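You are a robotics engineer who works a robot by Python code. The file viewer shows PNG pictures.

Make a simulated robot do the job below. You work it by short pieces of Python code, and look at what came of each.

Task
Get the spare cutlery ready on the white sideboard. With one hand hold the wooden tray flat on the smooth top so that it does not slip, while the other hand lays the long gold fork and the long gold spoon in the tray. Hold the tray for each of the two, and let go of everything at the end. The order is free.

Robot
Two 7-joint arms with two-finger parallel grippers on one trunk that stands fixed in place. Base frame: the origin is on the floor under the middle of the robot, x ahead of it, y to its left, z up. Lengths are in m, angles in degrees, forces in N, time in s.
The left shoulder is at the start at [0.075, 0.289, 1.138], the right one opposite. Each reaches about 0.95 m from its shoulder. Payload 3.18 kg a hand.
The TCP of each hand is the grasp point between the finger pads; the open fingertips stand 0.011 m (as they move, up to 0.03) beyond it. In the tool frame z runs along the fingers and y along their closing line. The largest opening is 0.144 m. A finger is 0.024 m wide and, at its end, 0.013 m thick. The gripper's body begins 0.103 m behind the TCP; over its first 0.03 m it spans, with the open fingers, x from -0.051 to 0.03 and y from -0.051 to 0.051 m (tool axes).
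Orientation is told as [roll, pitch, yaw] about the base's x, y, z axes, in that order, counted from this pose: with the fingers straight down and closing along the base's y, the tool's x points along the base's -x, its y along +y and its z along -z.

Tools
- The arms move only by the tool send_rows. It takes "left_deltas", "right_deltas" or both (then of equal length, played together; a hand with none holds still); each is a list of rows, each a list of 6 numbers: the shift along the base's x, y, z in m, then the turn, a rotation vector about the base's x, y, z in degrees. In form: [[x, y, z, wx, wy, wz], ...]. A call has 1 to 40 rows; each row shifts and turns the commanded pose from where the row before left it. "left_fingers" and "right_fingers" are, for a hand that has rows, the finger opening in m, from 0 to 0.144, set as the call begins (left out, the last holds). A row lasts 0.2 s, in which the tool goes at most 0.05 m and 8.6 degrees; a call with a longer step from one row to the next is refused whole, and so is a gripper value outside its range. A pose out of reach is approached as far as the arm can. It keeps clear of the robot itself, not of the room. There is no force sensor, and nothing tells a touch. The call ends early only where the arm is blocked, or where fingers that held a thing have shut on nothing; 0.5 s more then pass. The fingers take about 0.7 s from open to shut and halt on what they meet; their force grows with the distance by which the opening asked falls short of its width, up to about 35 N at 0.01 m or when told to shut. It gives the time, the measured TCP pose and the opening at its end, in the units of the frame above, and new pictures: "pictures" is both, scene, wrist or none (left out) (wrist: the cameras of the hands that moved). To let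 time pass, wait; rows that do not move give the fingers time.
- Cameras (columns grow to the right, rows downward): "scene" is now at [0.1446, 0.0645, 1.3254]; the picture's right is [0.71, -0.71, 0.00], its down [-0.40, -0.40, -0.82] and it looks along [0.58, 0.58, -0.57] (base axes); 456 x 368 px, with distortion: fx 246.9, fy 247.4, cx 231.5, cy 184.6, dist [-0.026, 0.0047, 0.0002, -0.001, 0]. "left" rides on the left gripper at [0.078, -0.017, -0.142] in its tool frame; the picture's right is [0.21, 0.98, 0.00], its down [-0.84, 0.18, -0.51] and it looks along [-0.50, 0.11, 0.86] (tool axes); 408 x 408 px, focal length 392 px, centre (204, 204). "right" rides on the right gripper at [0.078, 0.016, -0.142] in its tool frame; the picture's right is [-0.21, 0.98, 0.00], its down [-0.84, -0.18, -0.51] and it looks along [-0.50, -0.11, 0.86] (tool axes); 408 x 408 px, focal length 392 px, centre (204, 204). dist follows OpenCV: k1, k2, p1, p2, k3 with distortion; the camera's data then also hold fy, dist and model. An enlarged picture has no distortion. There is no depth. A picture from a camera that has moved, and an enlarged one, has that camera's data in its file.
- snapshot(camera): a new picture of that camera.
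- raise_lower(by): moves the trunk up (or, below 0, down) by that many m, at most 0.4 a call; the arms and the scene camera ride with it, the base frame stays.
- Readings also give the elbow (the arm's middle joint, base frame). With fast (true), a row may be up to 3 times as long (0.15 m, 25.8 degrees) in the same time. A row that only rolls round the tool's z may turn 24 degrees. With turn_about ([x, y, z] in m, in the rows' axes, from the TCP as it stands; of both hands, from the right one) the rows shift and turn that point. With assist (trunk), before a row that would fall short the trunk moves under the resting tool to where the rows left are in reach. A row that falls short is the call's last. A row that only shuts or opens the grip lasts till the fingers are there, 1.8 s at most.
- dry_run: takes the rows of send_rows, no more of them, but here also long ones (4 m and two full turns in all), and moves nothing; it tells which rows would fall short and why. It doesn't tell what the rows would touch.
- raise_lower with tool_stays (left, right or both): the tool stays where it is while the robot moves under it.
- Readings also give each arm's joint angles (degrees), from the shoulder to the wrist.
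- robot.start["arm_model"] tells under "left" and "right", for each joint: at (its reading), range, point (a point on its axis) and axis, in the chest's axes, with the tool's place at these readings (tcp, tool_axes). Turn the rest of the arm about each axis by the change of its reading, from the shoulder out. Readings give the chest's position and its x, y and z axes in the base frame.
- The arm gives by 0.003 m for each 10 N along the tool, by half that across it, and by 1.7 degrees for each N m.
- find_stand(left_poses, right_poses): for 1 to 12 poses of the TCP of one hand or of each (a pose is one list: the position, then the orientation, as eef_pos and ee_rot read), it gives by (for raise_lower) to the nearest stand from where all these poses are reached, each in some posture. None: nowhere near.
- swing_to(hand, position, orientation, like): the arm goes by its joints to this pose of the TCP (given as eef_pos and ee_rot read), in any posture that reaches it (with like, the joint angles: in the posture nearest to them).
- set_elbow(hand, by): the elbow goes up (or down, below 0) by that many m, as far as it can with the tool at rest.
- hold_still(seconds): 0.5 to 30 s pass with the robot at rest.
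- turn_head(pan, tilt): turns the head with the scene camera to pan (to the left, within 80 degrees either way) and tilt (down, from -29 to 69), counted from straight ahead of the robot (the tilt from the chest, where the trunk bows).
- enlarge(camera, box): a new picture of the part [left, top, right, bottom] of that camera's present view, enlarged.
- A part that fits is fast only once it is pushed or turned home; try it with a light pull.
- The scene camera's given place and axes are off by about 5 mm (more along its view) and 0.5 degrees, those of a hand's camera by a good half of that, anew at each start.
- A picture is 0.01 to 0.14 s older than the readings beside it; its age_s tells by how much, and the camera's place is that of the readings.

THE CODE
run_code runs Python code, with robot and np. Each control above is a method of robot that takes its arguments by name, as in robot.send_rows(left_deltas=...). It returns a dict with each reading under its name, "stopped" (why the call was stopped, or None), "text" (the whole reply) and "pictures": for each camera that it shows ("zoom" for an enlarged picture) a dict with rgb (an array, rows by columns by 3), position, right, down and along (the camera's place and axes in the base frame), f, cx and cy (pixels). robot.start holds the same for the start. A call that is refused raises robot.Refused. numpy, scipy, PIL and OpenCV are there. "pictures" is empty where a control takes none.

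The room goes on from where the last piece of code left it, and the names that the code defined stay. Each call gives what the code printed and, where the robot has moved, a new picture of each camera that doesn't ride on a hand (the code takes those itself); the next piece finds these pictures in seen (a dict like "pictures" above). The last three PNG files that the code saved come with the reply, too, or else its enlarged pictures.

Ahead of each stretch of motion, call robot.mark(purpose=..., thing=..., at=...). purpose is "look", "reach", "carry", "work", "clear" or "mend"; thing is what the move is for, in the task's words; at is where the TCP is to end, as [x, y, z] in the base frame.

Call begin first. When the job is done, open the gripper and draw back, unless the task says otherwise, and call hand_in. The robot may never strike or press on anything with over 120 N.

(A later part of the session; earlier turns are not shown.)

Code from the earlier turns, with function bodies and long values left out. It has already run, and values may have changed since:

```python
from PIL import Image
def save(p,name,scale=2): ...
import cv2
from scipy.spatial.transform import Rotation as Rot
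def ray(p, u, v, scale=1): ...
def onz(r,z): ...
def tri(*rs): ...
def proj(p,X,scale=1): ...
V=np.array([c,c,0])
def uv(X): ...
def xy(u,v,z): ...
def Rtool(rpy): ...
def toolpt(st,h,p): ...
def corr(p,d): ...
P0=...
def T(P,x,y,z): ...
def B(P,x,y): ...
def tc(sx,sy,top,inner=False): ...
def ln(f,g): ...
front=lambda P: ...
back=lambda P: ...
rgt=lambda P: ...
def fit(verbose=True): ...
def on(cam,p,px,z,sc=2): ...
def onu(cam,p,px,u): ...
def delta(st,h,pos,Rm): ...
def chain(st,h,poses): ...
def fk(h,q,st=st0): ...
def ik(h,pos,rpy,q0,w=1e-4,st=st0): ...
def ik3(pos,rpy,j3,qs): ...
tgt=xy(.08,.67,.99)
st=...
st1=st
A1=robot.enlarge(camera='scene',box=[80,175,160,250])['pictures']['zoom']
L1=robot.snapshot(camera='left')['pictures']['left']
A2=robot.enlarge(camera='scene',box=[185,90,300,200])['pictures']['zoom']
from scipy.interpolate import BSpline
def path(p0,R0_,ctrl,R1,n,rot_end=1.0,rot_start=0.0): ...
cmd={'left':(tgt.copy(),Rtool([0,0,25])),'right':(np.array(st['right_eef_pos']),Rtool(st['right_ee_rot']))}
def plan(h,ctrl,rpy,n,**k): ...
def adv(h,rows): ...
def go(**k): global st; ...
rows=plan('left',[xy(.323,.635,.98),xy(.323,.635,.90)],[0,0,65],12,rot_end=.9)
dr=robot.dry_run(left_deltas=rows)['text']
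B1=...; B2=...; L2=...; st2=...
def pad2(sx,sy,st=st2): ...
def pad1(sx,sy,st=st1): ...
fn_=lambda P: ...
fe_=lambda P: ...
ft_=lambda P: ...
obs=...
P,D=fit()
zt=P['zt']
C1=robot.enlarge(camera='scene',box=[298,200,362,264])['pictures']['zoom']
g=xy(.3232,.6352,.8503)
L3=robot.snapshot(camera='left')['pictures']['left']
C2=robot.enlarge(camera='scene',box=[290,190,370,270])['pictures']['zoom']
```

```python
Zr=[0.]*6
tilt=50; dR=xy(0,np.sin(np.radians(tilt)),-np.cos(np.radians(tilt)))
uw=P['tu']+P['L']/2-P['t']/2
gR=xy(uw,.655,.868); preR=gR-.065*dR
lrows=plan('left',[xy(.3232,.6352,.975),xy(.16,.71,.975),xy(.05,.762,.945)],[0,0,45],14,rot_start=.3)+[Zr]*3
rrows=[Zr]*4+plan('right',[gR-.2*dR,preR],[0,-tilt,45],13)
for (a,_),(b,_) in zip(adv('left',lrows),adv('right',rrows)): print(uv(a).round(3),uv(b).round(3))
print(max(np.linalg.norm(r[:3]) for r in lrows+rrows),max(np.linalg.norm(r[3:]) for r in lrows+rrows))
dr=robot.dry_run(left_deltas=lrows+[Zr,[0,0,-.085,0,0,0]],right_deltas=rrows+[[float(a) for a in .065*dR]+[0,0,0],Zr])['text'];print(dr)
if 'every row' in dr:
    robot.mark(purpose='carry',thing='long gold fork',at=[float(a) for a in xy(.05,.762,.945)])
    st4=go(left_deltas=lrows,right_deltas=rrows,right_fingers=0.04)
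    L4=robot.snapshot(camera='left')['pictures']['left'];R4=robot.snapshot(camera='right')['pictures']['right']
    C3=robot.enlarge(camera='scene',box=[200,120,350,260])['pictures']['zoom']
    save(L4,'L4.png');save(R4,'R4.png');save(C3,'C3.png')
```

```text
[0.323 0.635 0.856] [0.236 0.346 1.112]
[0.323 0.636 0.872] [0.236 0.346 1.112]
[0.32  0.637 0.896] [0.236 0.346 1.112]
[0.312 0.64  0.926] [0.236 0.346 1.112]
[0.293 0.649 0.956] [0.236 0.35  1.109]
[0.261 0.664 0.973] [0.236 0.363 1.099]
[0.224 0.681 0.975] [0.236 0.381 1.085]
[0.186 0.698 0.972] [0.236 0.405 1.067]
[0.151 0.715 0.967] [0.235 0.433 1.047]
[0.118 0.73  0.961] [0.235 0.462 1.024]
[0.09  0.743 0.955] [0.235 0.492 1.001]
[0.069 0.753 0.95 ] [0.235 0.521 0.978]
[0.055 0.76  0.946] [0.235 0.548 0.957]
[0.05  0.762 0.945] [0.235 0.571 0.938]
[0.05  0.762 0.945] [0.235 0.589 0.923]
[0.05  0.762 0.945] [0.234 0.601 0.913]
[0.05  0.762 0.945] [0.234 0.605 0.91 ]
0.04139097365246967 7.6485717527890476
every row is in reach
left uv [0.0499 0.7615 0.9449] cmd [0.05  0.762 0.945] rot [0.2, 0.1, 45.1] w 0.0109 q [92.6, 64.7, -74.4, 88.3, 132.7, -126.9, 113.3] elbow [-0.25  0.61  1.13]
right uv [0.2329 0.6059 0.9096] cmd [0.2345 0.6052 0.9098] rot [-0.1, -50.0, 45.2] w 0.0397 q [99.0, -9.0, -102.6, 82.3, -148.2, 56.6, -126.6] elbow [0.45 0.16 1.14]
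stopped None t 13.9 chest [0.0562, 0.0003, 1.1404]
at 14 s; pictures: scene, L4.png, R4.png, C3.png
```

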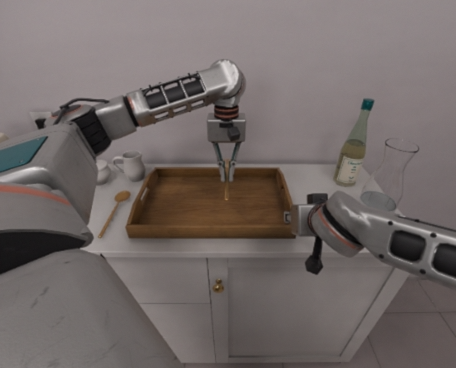

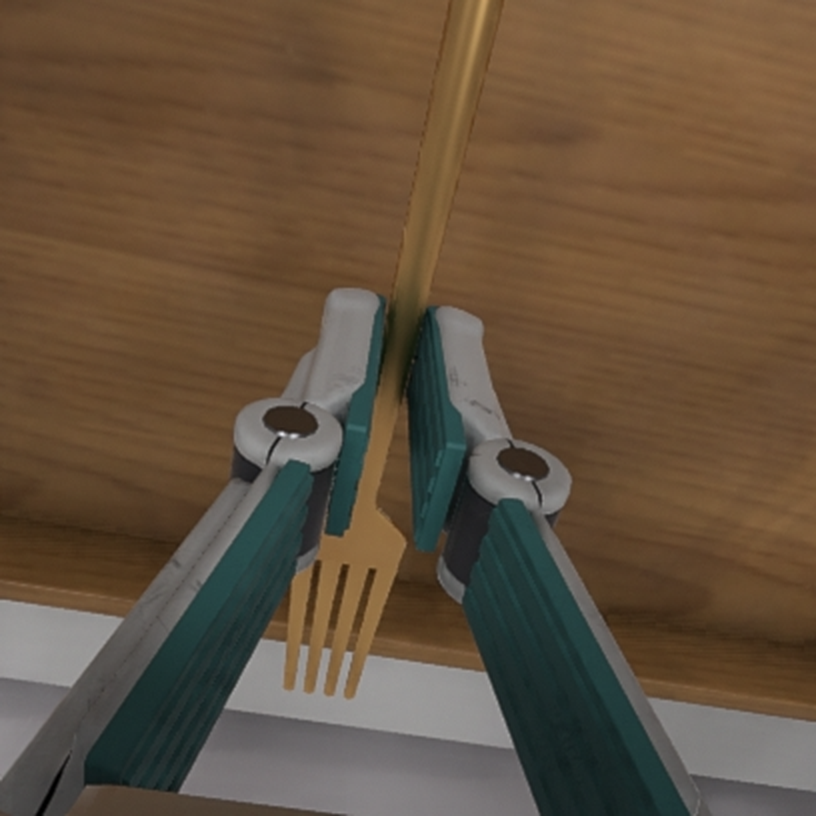

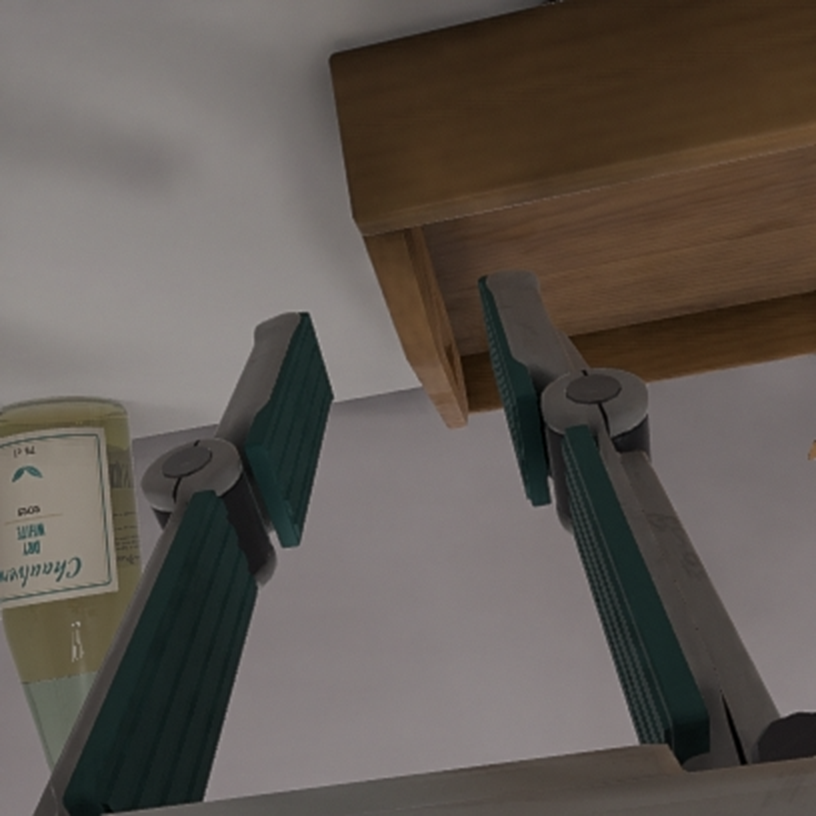

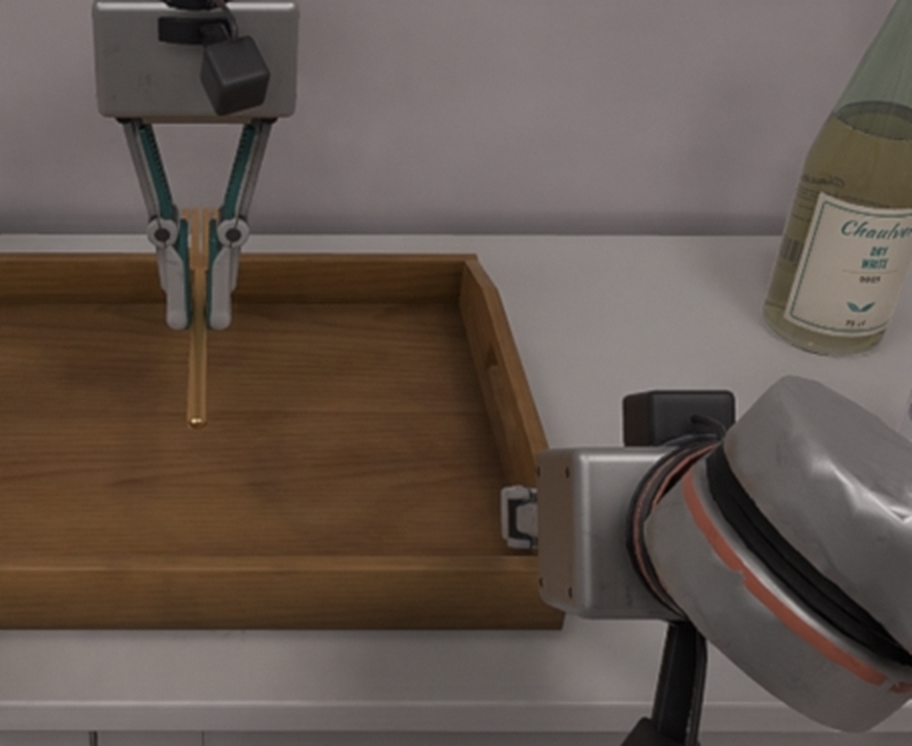

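```python
def pad4(sx,sy): return lambda P:toolpt(st4,'right',[sx*P['pw'],sy*.01985,P['pz2']])
obs+=[('right',R4,(308,312),pad4(1,-1),3),('right',R4,(334,397),pad4(-1,-1),3),('right',R4,(478,278),pad4(1,1),3),
('right',R4,(329,56),tc(1,-1,0),3),('right',R4,(353,218),tc(1,-1,1),3),('right',R4,(408,228),tc(1,-1,1,1),3),('right',R4,(816,144),ln(tc(1,-1,1,1),tc(-1,-1,1,1)),2),('right',R4,(816,352),ln(tc(1,1,1),tc(-1,1,1)),2)]
P,D=fit(); zt=P['zt']
print('wall centre',P['tu']+P['L']/2-P['t']/2,[on('right',R4,q,zt+P['h']) for q in [(363,236),(408,228)]])
for s_ in((1,-1),(-1,-1),(1,1)): print(proj(corr(R4,D['right']),pad4(*s_)(P),2))
```

```text
zt=0.8206±0.0008, vf=0.5688±0.0008, ur=0.5955±0.0023, vb=1.0238±0.0017, a=-0.0008±0.0023, tu=0.0101±0.0005, tv=0.7693±0.0007, ta=0.0006±0.0015, L=0.4585±0.0010, W=0.3079±0.0008, h=0.0426±0.0006, t=0.0105±0.0002, tf=0.0085±0.0008, pw=0.0119±0.0002, pz=0.0096±0.0008, feu=0.3575±0.0006, fev=0.5432±0.0010, fez=0.0015±0.0015, fnu=0.3079±0.0006, fnv=0.6738±0.0013, fnz=0.0079±0.0017, pz2=0.0293±0.0010, ftu=0.2830±0.0007, ftv=0.7407±0.0015, ftz=0.0104±0.0017
scene [ 0.0061 -0.0002 -0.0053] [-0.2484  0.0022 -0.0979]
left [ 0.0013 -0.0035  0.0025] [-0.0188  0.113  -0.0688]
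right [ 0.0007 -0.0007  0.0018] [ 0.4179  0.1184 -0.1616]
big [(60, array([-0.4, -1.7])), (73, array([-1.8])), (77, array([1.8, 0.1])), (78, array([1.5, 0.8]))] cost 30.51885015713413
wall centre 0.23407366017926093 [array([0.239 , 0.626 , 0.8632]), array([0.2279, 0.6267, 0.8632])]
[313.294  312.4023]
[338.6296 399.4877]
[481.1383 279.3597]
at 14 s; pictures: none, as the robot has not moved
```

```python
gR=xy(.2340,.655,.868)
robot.mark(purpose='reach',thing='wooden tray',at=[float(a) for a in gR])
go(right_deltas=plan('right',[gR],[0,-tilt,45],6))
if st['stopped'] is None and abs(uv(st['right_eef_pos'])[0]-.2332)<.0025 and np.linalg.norm(st['right_eef_pos']-gR)<.005:
    st5=go(right_deltas=[Zr],right_fingers=0.0)
R5=robot.snapshot(camera='right')['pictures']['right'];L5=robot.snapshot(camera='left')['pictures']['left']
C4=robot.enlarge(camera='scene',box=[110,120,320,270])['pictures']['zoom']
def overlay(cam,p,name,sc=2):
    im=cv2.resize(p['rgb'],None,fx=sc,fy=sc,interpolation=cv2.INTER_LANCZOS4)
    for sx in(-1,1):
        for sy in(-1,1):
            for top in(0,1):
                if sy==1 and not top: continue
                q=proj(corr(p,D[cam]),tc(sx,sy,top)(P),sc)
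                if np.abs(q).max()<3000: cv2.circle(im,(int(q[0]),int(q[1])),4,(0,255,0),1)
    Image.fromarray(im).save(name)
overlay('right',R5,'R5.png');overlay('scene',C4,'C4.png');save(L5,'L5.png')
```

```text
left uv [0.0498 0.7616 0.9449] cmd [0.05  0.762 0.945] rot [0.2, 0.1, 45.1] w 0.0109 q [92.6, 64.7, -74.4, 88.3, 132.7, -126.9, 113.3] elbow [-0.25  0.61  1.13]
right uv [0.2353 0.6542 0.8671] cmd [0.234 0.655 0.868] rot [-0.1, -50.0, 45.2] w 0.0397 q [93.1, -16.4, -104.0, 65.0, -144.0, 48.6, -132.2] elbow [0.4  0.18 1.11]
stopped None t 15.7 chest [0.0561, 0.0003, 1.1404]
left uv [0.0498 0.7616 0.9448] cmd [0.05  0.762 0.945] rot [0.2, 0.1, 45.1] w 0.0109 q [92.6, 64.7, -74.4, 88.3, 132.7, -126.9, 113.3] elbow [-0.25  0.61  1.13]
right uv [0.2355 0.6543 0.8669] cmd [0.234 0.655 0.868] rot [-0.2, -50.0, 45.2] w 0.0114 q [93.0, -16.4, -104.0, 65.0, -144.0, 48.6, -132.2] elbow [0.4  0.18 1.1 ]
stopped None t 16.4 chest [0.0562, 0.0003, 1.1404]
at 16 s; pictures: scene, R5.png, C4.png, L5.png
```

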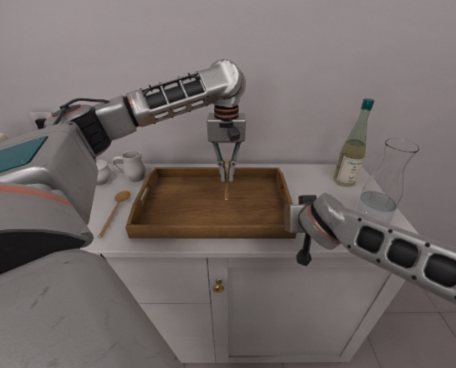

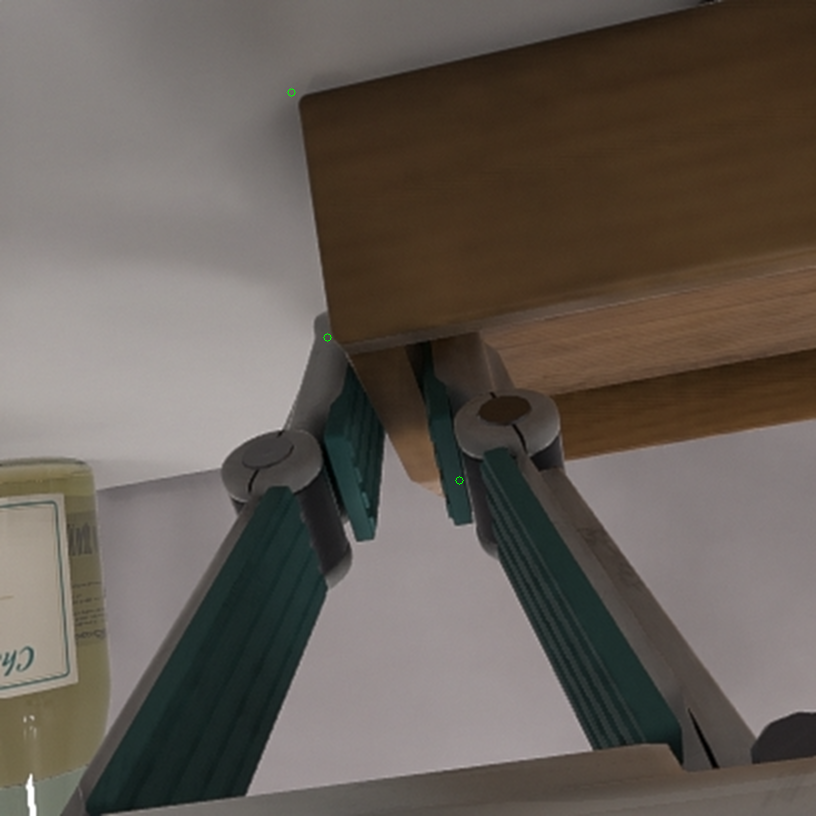

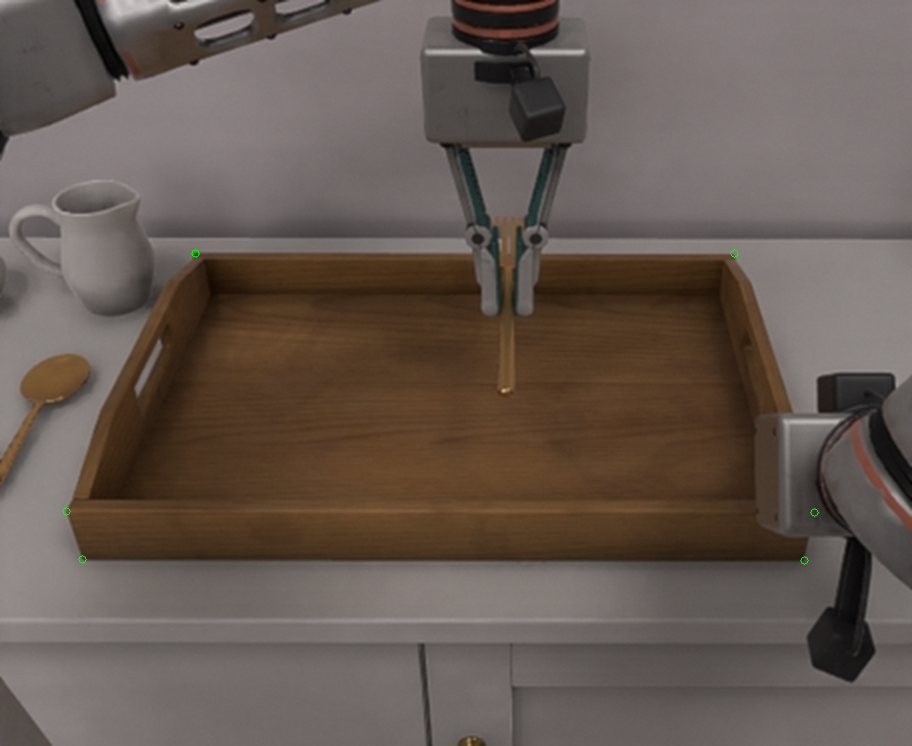

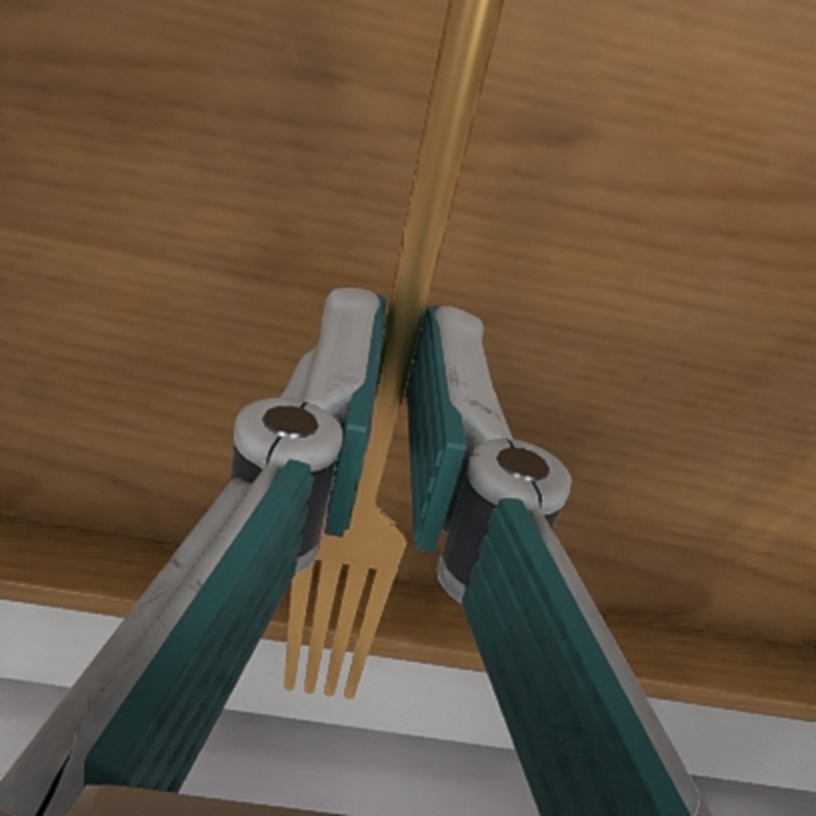

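```python
pf=xy(.05,.762,.8595)
robot.mark(purpose='carry',thing='long gold fork',at=[float(a) for a in pf])
go(left_deltas=plan('left',[pf],[0,0,45],7))
L6=robot.snapshot(camera='left')['pictures']['left']; save(L6,'L6.png')
if st['stopped'] is None and abs(st['left_eef_pos'][2]-.8597)<.002:
    robot.mark(purpose='clear',thing='long gold fork',at=[float(a) for a in pf])
    go(left_deltas=[Zr],left_fingers=0.035)
L7=robot.snapshot(camera='left')['pictures']['left']; save(L7,'L7.png')
C5=robot.enlarge(camera='scene',box=[90,120,320,270])['pictures']['zoom'];overlay('scene',C5,'C5.png')
```

```text
left uv [0.0493 0.7611 0.8597] cmd [0.05   0.762  0.8595] rot [0.0, 0.2, 45.0] w 0.0109 q [82.0, 64.9, -73.4, 88.9, 121.1, -113.7, 105.5] elbow [-0.25  0.61  1.1 ]
right uv [0.2355 0.6543 0.867 ] cmd [0.234 0.655 0.868] rot [-0.1, -50.0, 45.2] w 0.0114 q [93.0, -16.4, -104.0, 65.0, -144.0, 48.6, -132.2] elbow [0.41 0.18 1.11]
stopped None t 18.2 chest [0.0562, 0.0003, 1.1404]
left uv [0.0499 0.7611 0.8594] cmd [0.05   0.762  0.8595] rot [0.0, 0.3, 45.0] w 0.0352 q [81.9, 64.8, -73.3, 88.8, 121.0, -113.6, 105.4] elbow [-0.25  0.61  1.1 ]
right uv [0.2355 0.6543 0.867 ] cmd [0.234 0.655 0.868] rot [-0.1, -50.0, 45.2] w 0.0114 q [93.0, -16.4, -104.0, 65.0, -144.0, 48.6, -132.2] elbow [0.41 0.19 1.11]
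stopped None t 18.7 chest [0.0562, 0.0003, 1.1404]
at 19 s; pictures: scene, L6.png, L7.png, C5.png
```

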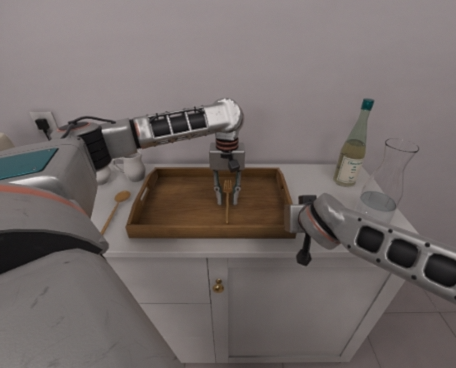

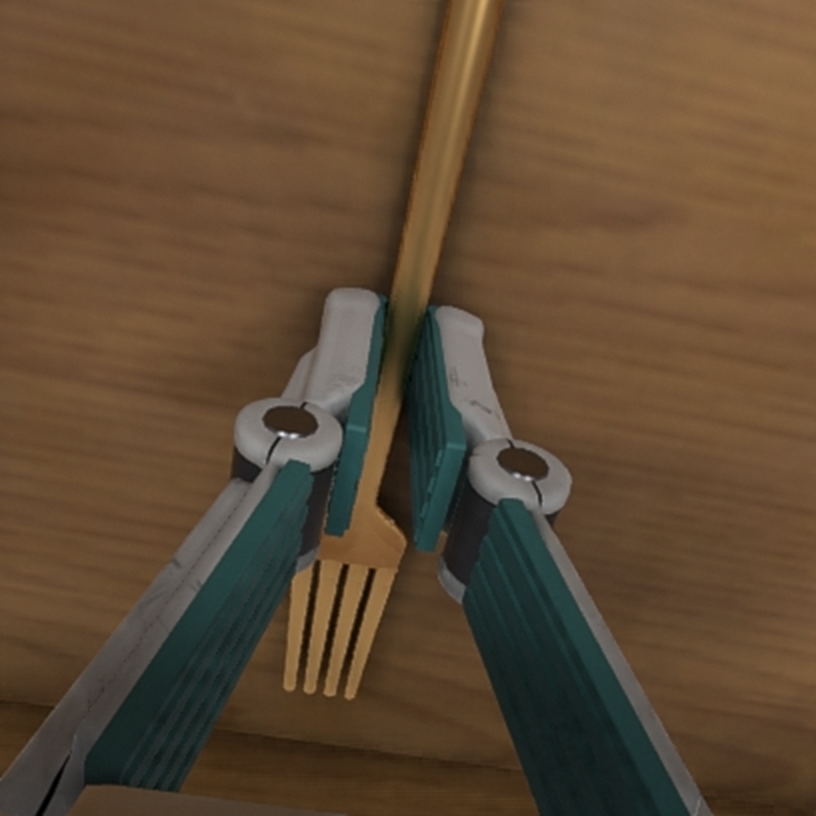

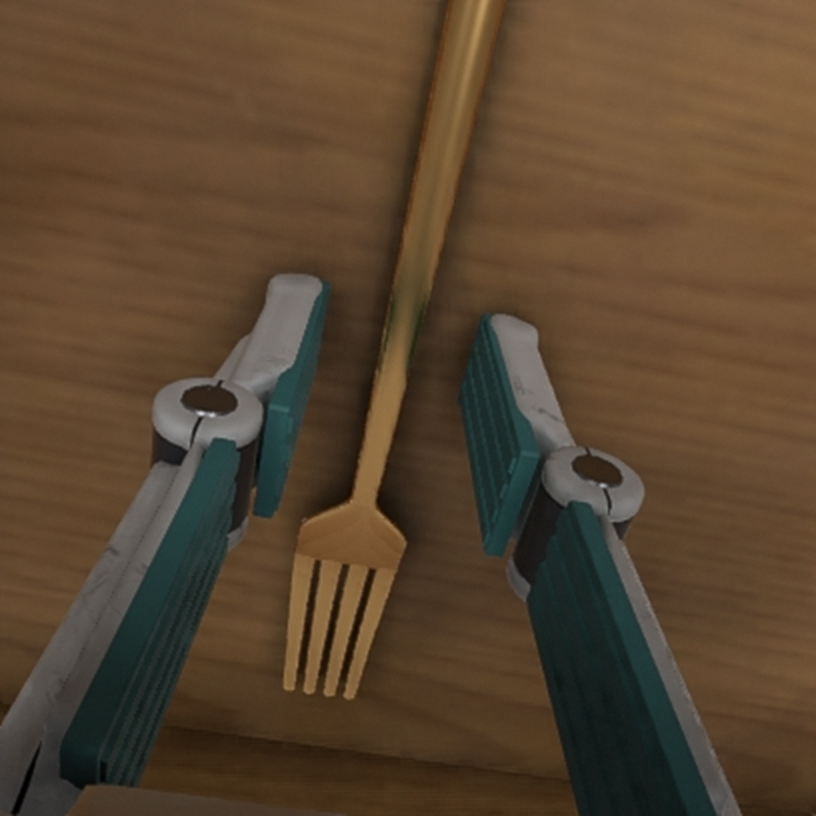

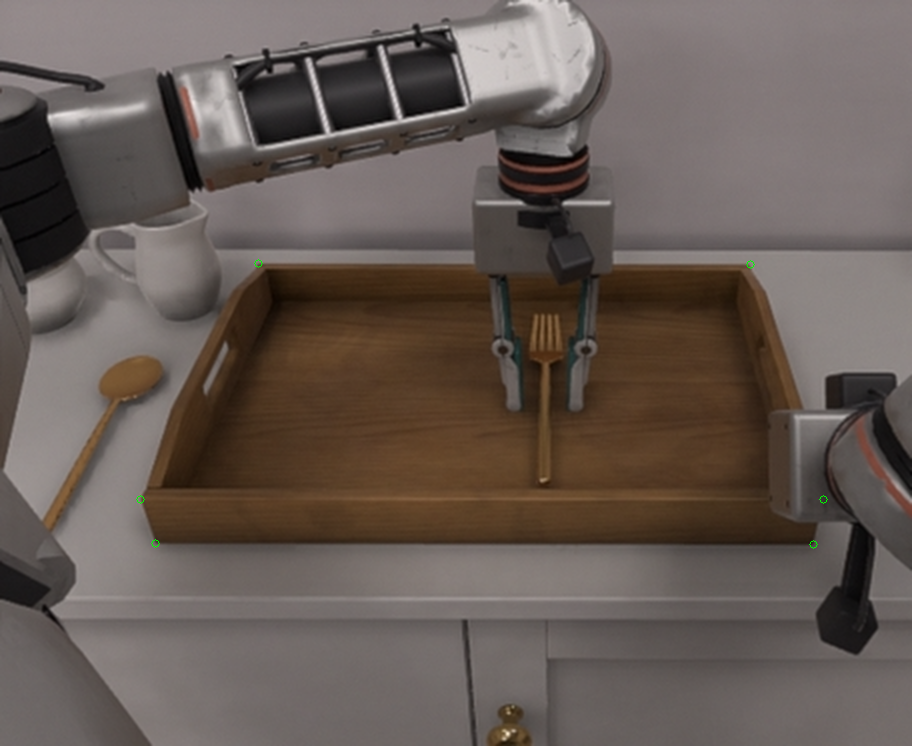

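```python
print('spoon',on('scene',A1,(259,629),zt+.002),on('scene',A1,(451,270),zt+.009),on('scene',A1,(525,159),zt+.012))
pre=xy(-.2995,.728,.90)
rows=plan('left',[xy(.05,.762,.975),xy(-.2995,.728,.985),pre],[0,0,45.5],16)
print([uv(p).round(3).tolist() for p,_ in adv('left',rows)],max(np.linalg.norm(r[:3]) for r in rows))
back_=path(xy(-.2995,.728,.8505),Rtool([0,0,45.5]),[xy(-.2995,.728,.99),xy(-.03,.78,.99),xy(-.03,.78,.86)],Rtool([0,0,45]),17)
dr=robot.dry_run(left_deltas=rows+[[0,0,-.0495,0,0,0]]+back_)['text'];print(dr)
if 'every row' in dr:
    robot.mark(purpose='reach',thing='long gold spoon',at=[float(a) for a in pre])
    st8=go(left_deltas=rows)
    L8=robot.snapshot(camera='left')['pictures']['left']; overlay('left',L8,'L8.png')
    C6=robot.enlarge(camera='scene',box=[60,130,190,250])['pictures']['zoom'];overlay('scene',C6,'C6.png')
```

```text
spoon [-0.2991  0.6133  0.8226] [-0.3003  0.7629  0.8296] [-0.2955  0.8201  0.8326]
[[0.05, 0.762, 0.865], [0.049, 0.762, 0.879], [0.043, 0.761, 0.901], [0.029, 0.76, 0.926], [0.004, 0.758, 0.949], [-0.031, 0.754, 0.965], [-0.07, 0.75, 0.975], [-0.112, 0.746, 0.979], [-0.155, 0.742, 0.98], [-0.195, 0.738, 0.978], [-0.233, 0.734, 0.971], [-0.265, 0.731, 0.958], [-0.287, 0.729, 0.939], [-0.297, 0.728, 0.919], [-0.299, 0.728, 0.905], [-0.3, 0.728, 0.9]] 0.04244489829766302
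every row is in reach
left uv [-0.3014  0.7279  0.9003] cmd [-0.2995  0.728   0.9   ] rot [-0.2, 0.0, 45.6] w 0.0352 q [96.7, 110.6, -87.6, 100.9, 127.4, -112.3, 72.7] elbow [-0.47  0.44  1.14]
right uv [0.2355 0.6543 0.867 ] cmd [0.234 0.655 0.868] rot [-0.1, -50.0, 45.2] w 0.0114 q [92.9, -16.4, -104.1, 64.9, -144.0, 48.6, -132.2] elbow [0.41 0.18 1.1 ]
stopped None t 22.4 chest [0.0559, 0.0003, 1.1409]
at 22 s; pictures: scene, L8.png, C6.png
```

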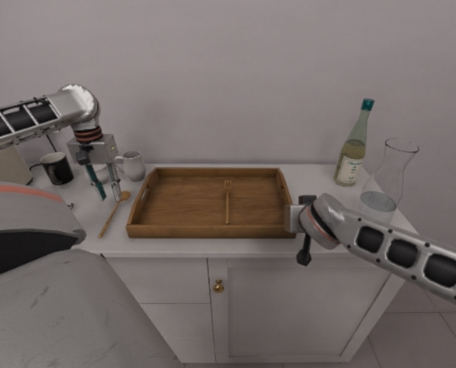

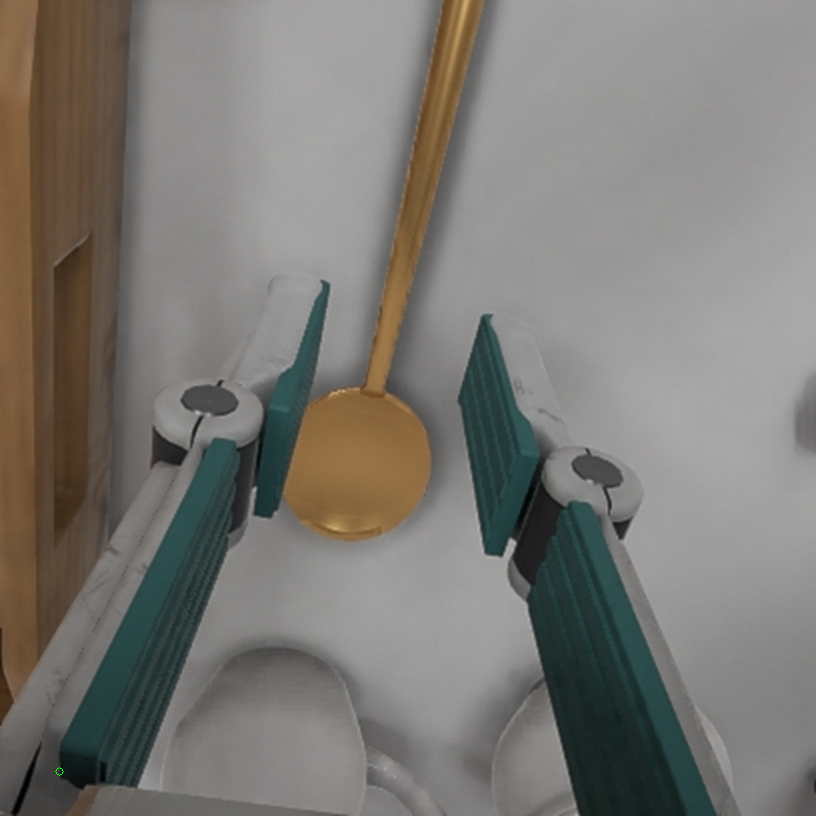

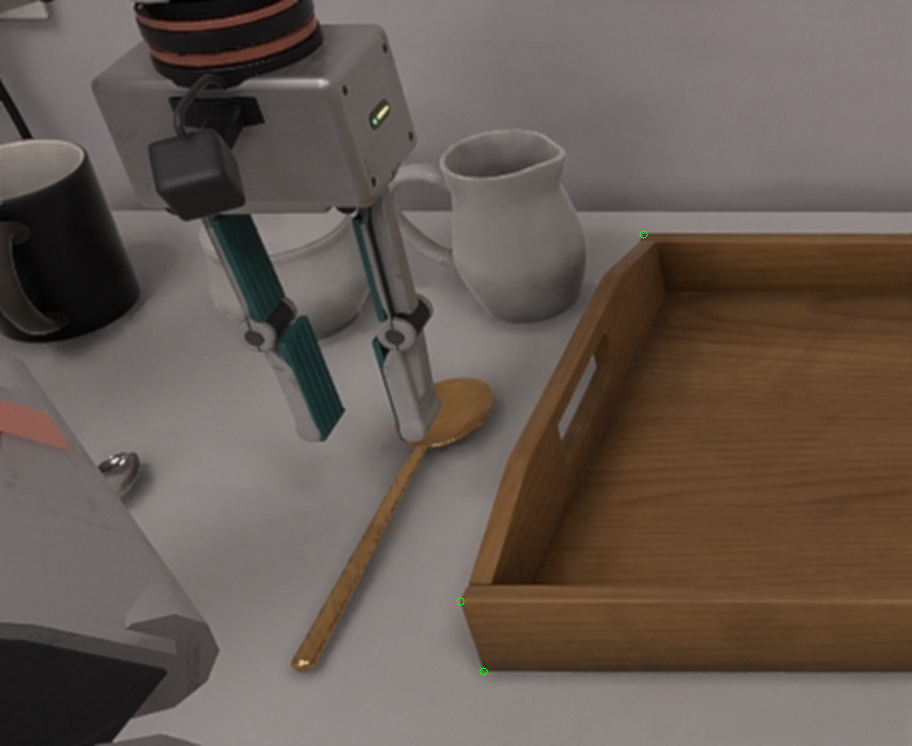

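```python
X,e=tri(ray(corr(L8,D['left']),374,392,2),ray(corr(A1,D['scene']),451,270,2));print('neck',uv(X),e)
print([on('left',L8,q,zt+z) for q,z in [((465,2),.005),((418,200),.007),((374,392),.009),((348,541),.012)]])
print('pad check',proj(corr(C6,D['scene']),toolpt(st8,'left',[P['pw'],.0176,P['pz2']]),2),(323,441))
# handle centre line: intersect the planes seen from both cameras
def plane(cam,p,a,b):
    o,d1=ray(corr(p,D[cam]),*a,2);_,d2=ray(corr(p,D[cam]),*b,2);n=np.cross(d1,d2);return n/np.linalg.norm(n),o
n1,o1=plane('left',L8,(465,2),(374,392));n2,o2=plane('scene',A1,(265,613),(449,274))
for v in(.62,.68,.728,.76): print(uv(np.linalg.solve(np.array([n1,n2,V]),[n1@o1,n2@o2,v])))
n1,o1=plane('left',L2,(452,2),(374,390));n2,o2=plane('scene',C1,(655,682),(285,262))
for v in(.55,.635,.67): print('fork',uv(np.linalg.solve(np.array([n1,n2,V]),[n1@o1,n2@o2,v])))
```

```text
neck [-0.3008  0.7654  0.8284] [0.0009, 0.0009]
[array([-0.3003,  0.6572,  0.8256]), array([-0.3   ,  0.7058,  0.8276]), array([-0.3001,  0.7654,  0.8296]), array([-0.3029,  0.8222,  0.8326])]
pad check [323.6978 441.3128] (323, 441)
[-0.3005  0.62    0.822 ]
[-0.3004  0.68    0.8253]
[-0.3002  0.728   0.8279]
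[-0.3001  0.76    0.8297]
fork [0.3549 0.55   0.8216]
fork [0.3227 0.635  0.826 ]
fork [0.3095 0.67   0.8279]
at 22 s; pictures: none, as the robot has not moved
```

```python
g=xy(-.2997,.728,.8512)
robot.mark(purpose='reach',thing='long gold spoon',at=[float(a) for a in g])
go(left_deltas=plan('left',[g],[0,0,45],6))
st9=go(left_deltas=[Zr],left_fingers=0.0)
L9=robot.snapshot(camera='left')['pictures']['left']; save(L9,'L9.png')
C7=robot.enlarge(camera='scene',box=[70,160,170,250])['pictures']['zoom'];overlay('scene',C7,'C7.png')
```

```text
left uv [-0.3014  0.7279  0.8515] cmd [-0.2997  0.728   0.8512] rot [-0.1, 0.1, 45.1] w 0.0352 q [98.1, 110.3, -95.9, 100.6, 120.9, -102.8, 67.5] elbow [-0.47  0.44  1.13]
right uv [0.2355 0.6543 0.867 ] cmd [0.234 0.655 0.868] rot [-0.1, -50.0, 45.2] w 0.0114 q [93.0, -16.4, -104.0, 64.9, -144.0, 48.6, -132.2] elbow [0.41 0.18 1.1 ]
stopped None t 24.0 chest [0.0562, 0.0003, 1.1404]
left uv [-0.3014  0.7278  0.8513] cmd [-0.2997  0.728   0.8512] rot [-0.1, 0.1, 45.1] w 0.0129 q [98.1, 110.3, -96.0, 100.6, 120.9, -102.7, 67.5] elbow [-0.47  0.44  1.13]
right uv [0.2355 0.6543 0.867 ] cmd [0.234 0.655 0.868] rot [-0.1, -50.0, 45.2] w 0.0114 q [93.0, -16.4, -104.0, 65.0, -144.0, 48.6, -132.2] elbow [0.41 0.18 1.1 ]
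stopped None t 24.5 chest [0.0562, 0.0003, 1.1404]
at 25 s; pictures: scene, L9.png, C7.png
```

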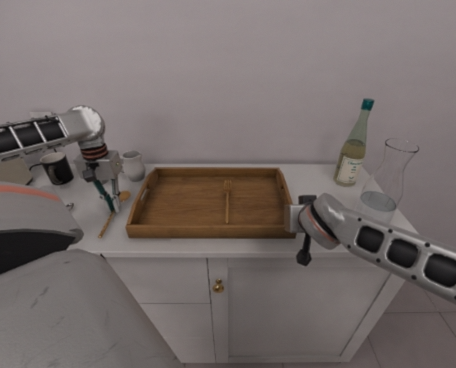

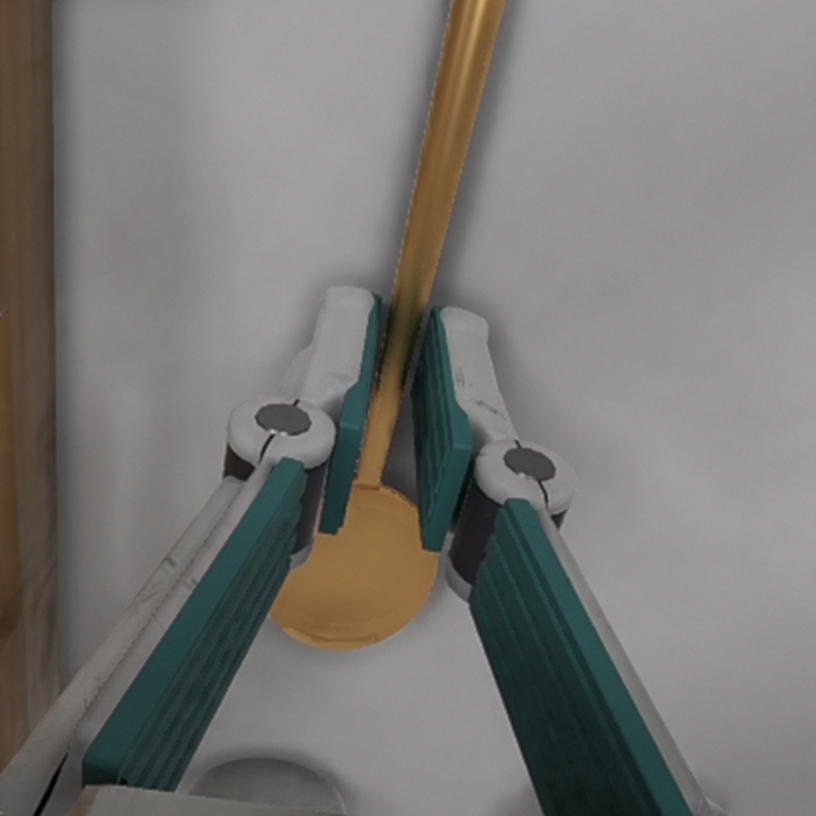

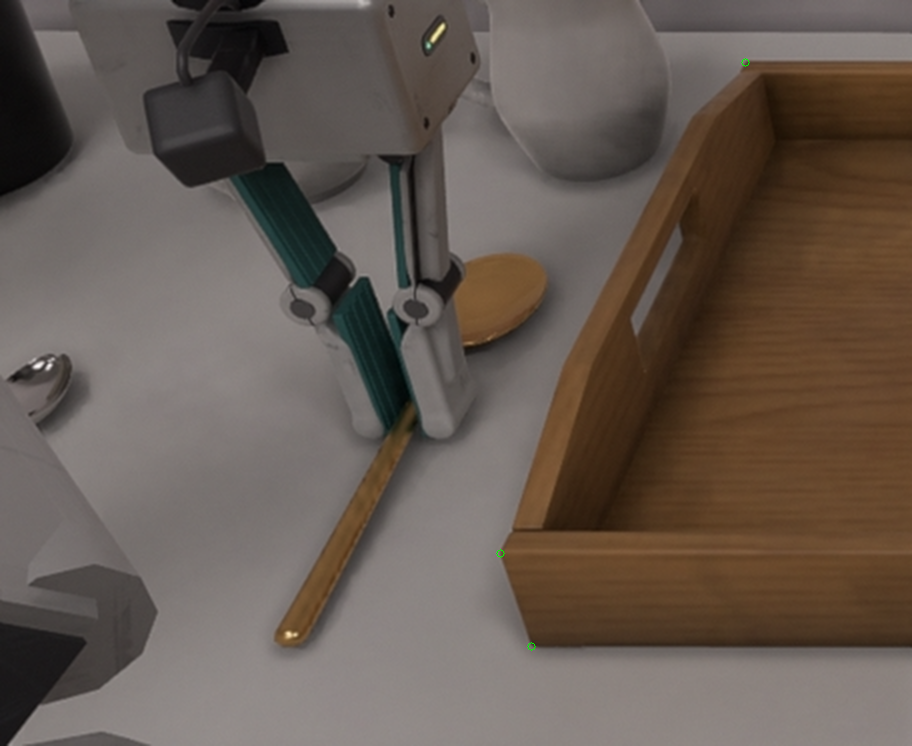

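```python
ps=xy(-.03,.779,.8602)
rows=plan('left',[xy(-.2997,.728,.975),xy(-.03,.779,.97),ps],[0,0,45],18)
print([uv(p).round(3).tolist() for p,_ in adv('left',rows)])
dr=robot.dry_run(left_deltas=rows)['text'];print(dr)
if 'every row' in dr:
    robot.mark(purpose='carry',thing='long gold spoon',at=[float(a) for a in ps])
    st10=go(left_deltas=rows)
    L10=robot.snapshot(camera='left')['pictures']['left']; save(L10,'L10.png')
    C8=robot.enlarge(camera='scene',box=[110,120,320,270])['pictures']['zoom'];overlay('scene',C8,'C8.png')
```

```text
[[-0.3, 0.728, 0.855], [-0.299, 0.728, 0.865], [-0.297, 0.728, 0.882], [-0.292, 0.729, 0.903], [-0.281, 0.732, 0.926], [-0.262, 0.735, 0.947], [-0.235, 0.74, 0.962], [-0.203, 0.746, 0.97], [-0.169, 0.753, 0.973], [-0.136, 0.759, 0.971], [-0.104, 0.765, 0.964], [-0.075, 0.77, 0.951], [-0.053, 0.775, 0.933], [-0.04, 0.777, 0.911], [-0.033, 0.778, 0.891], [-0.031, 0.779, 0.874], [-0.03, 0.779, 0.864], [-0.03, 0.779, 0.86]]
every row is in reach
left uv [-0.0302  0.779   0.8609] cmd [-0.03    0.779   0.8602] rot [-0.1, 0.1, 45.1] w 0.0129 q [83.5, 75.0, -77.1, 90.8, 121.8, -109.2, 95.6] elbow [-0.31  0.59  1.11]
right uv [0.2355 0.6543 0.867 ] cmd [0.234 0.655 0.868] rot [-0.1, -50.0, 45.2] w 0.0114 q [93.0, -16.4, -104.0, 64.9, -144.0, 48.6, -132.2] elbow [0.41 0.18 1.1 ]
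stopped None t 28.6 chest [0.0562, 0.0003, 1.1405]
at 29 s; pictures: scene, L10.png, C8.png
```

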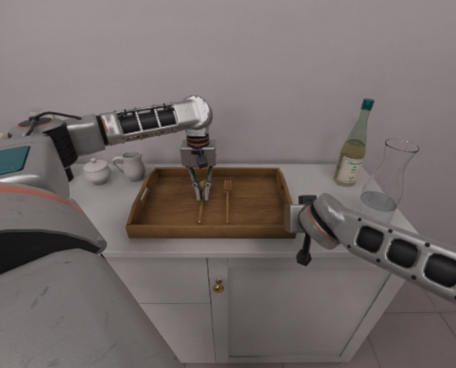

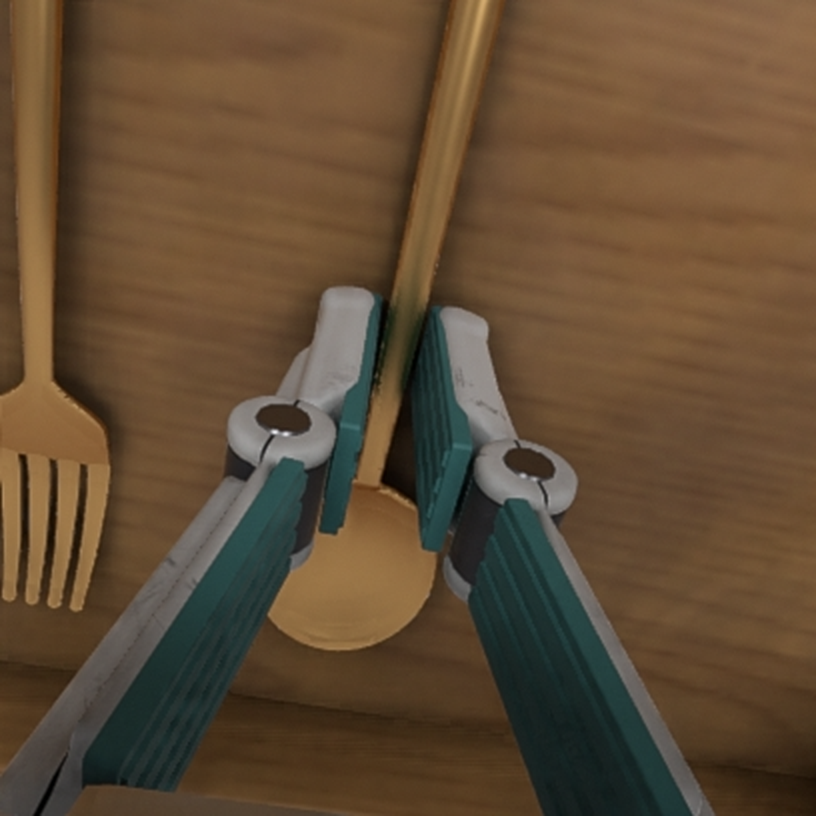

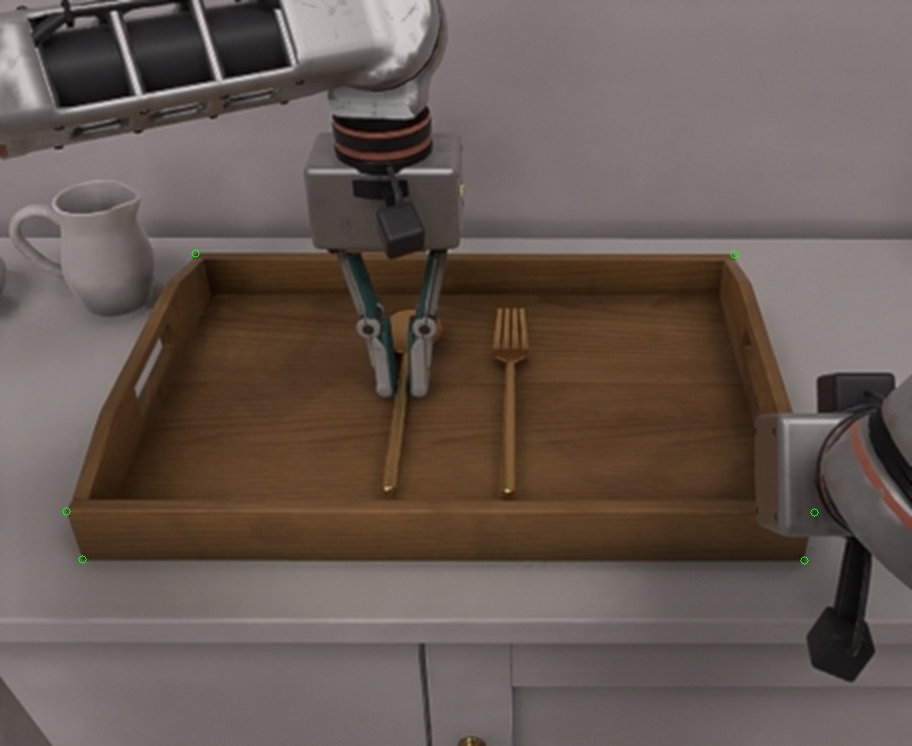

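```python
e=xy(-.04,.69,1.02)
robot.mark(purpose='clear',thing='long gold spoon',at=[float(a) for a in e])
rows=plan('left',[xy(-.03,.779,.97),e],[0,0,45],9)
print(robot.dry_run(left_deltas=rows)['text'])
go(left_deltas=[Zr],left_fingers=0.04)
go(left_deltas=rows)
C9=robot.enlarge(camera='scene',box=[110,120,320,270])['pictures']['zoom'];overlay('scene',C9,'C9.png')
```

```text
every row is in reach
left uv [-0.0302  0.7792  0.8608] cmd [-0.03    0.779   0.8602] rot [-0.1, 0.1, 45.1] w 0.0406 q [83.5, 75.0, -77.1, 90.7, 121.8, -109.1, 95.6] elbow [-0.31  0.59  1.11]
right uv [0.2355 0.6543 0.867 ] cmd [0.234 0.655 0.868] rot [0.0, -49.9, 45.0] w 0.0114 q [93.0, -16.4, -104.0, 64.9, -144.0, 48.6, -132.2] elbow [0.41 0.18 1.1 ]
stopped None t 29.2 chest [0.0562, 0.0002, 1.1405]
left uv [-0.0394  0.6896  1.0189] cmd [-0.04  0.69  1.02] rot [-0.1, 0.0, 45.1] w 0.0406 q [104.6, 79.9, -76.7, 107.2, 152.0, -140.4, 128.1] elbow [-0.34  0.57  1.16]
right uv [0.2355 0.6543 0.867 ] cmd [0.234 0.655 0.868] rot [0.0, -49.9, 45.0] w 0.0114 q [93.0, -16.4, -104.0, 64.9, -144.0, 48.6, -132.2] elbow [0.4  0.18 1.11]
stopped None t 31.6 chest [0.0561, 0.0003, 1.1404]
at 32 s; pictures: scene, C9.png
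```

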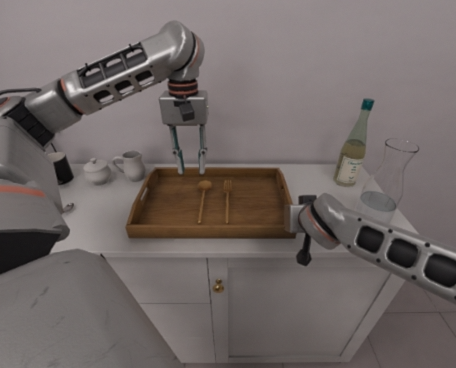

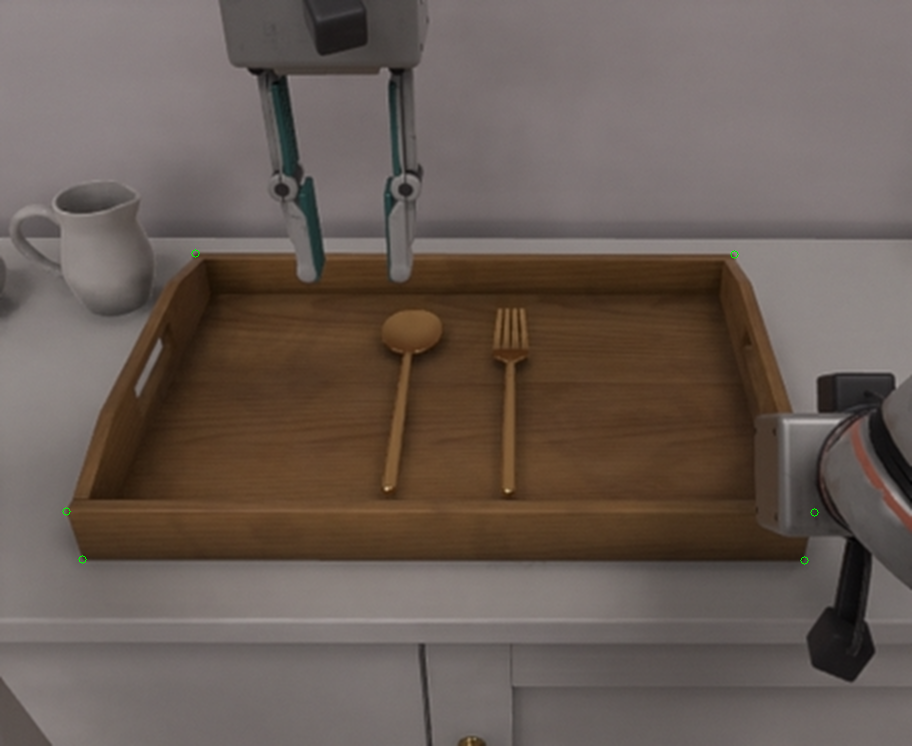

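```python
e=gR-.19*dR
rows=plan('right',[e],[0,-tilt,45],9)
dr=robot.dry_run(right_deltas=rows)['text'];print(dr)
if 'every row' in dr:
    robot.mark(purpose='clear',thing='wooden tray',at=[float(a) for a in e])
    go(right_deltas=[Zr],right_fingers=0.05)
    go(right_deltas=rows)
F=robot.enlarge(camera='scene',box=[30,90,440,290])['pictures']['zoom'];overlay('scene',F,'F.png')
```

```text
every row is in reach
left uv [-0.0395  0.6899  1.0189] cmd [-0.04  0.69  1.02] rot [-0.1, 0.1, 45.1] w 0.0406 q [104.6, 79.9, -76.8, 107.1, 152.0, -140.4, 128.1] elbow [-0.34  0.57  1.16]
right uv [0.2353 0.6544 0.867 ] cmd [0.234 0.655 0.868] rot [0.0, -49.9, 45.0] w 0.05 q [93.0, -16.4, -104.0, 64.9, -144.0, 48.6, -132.2] elbow [0.4  0.18 1.11]
stopped None t 32.3 chest [0.0561, 0.0003, 1.1405]
left uv [-0.0395  0.6899  1.0188] cmd [-0.04  0.69  1.02] rot [-0.1, 0.1, 45.1] w 0.0406 q [104.4, 79.9, -76.8, 107.1, 151.9, -140.3, 128.0] elbow [-0.33  0.57  1.15]
right uv [0.2338 0.5088 0.9878] cmd [0.234  0.5095 0.9901] rot [0.0, -49.9, 45.0] w 0.05 q [109.7, 1.9, -98.9, 106.6, -148.5, 68.1, -121.1] elbow [0.5  0.11 1.22]
stopped None t 34.6 chest [0.0557, 0.0001, 1.1407]
at 35 s; pictures: scene, F.png
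```

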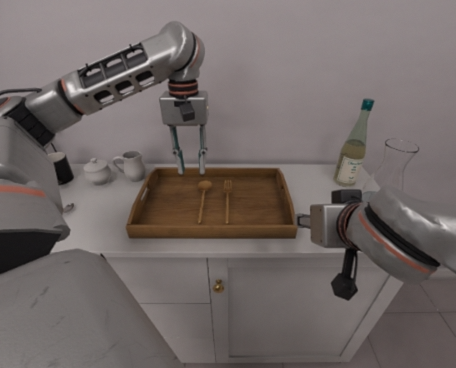

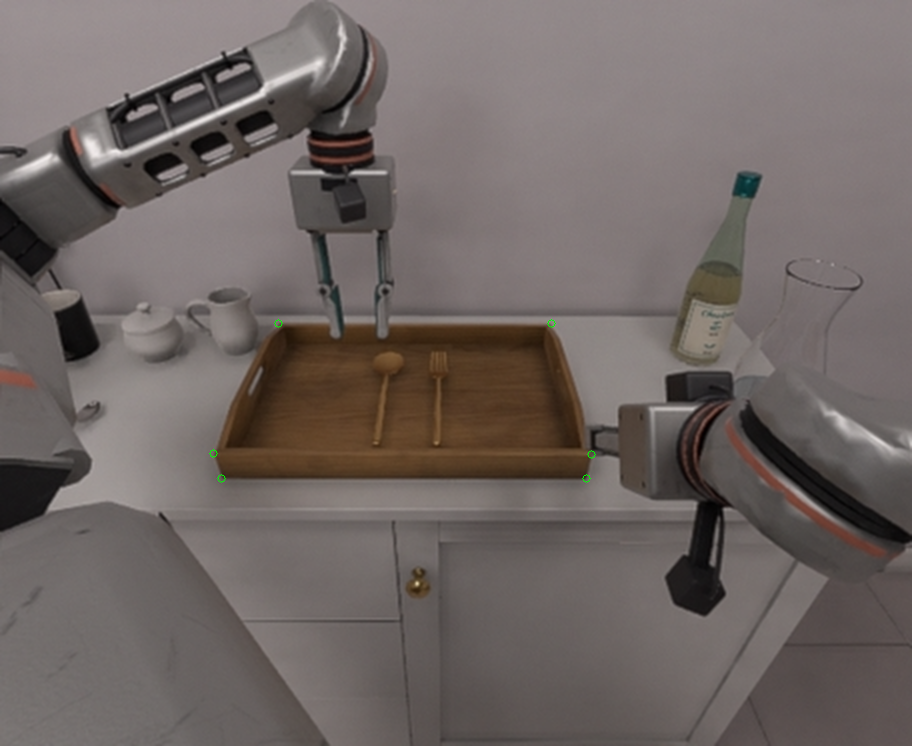

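Request:
hand_in()

```text
Handed in.
```

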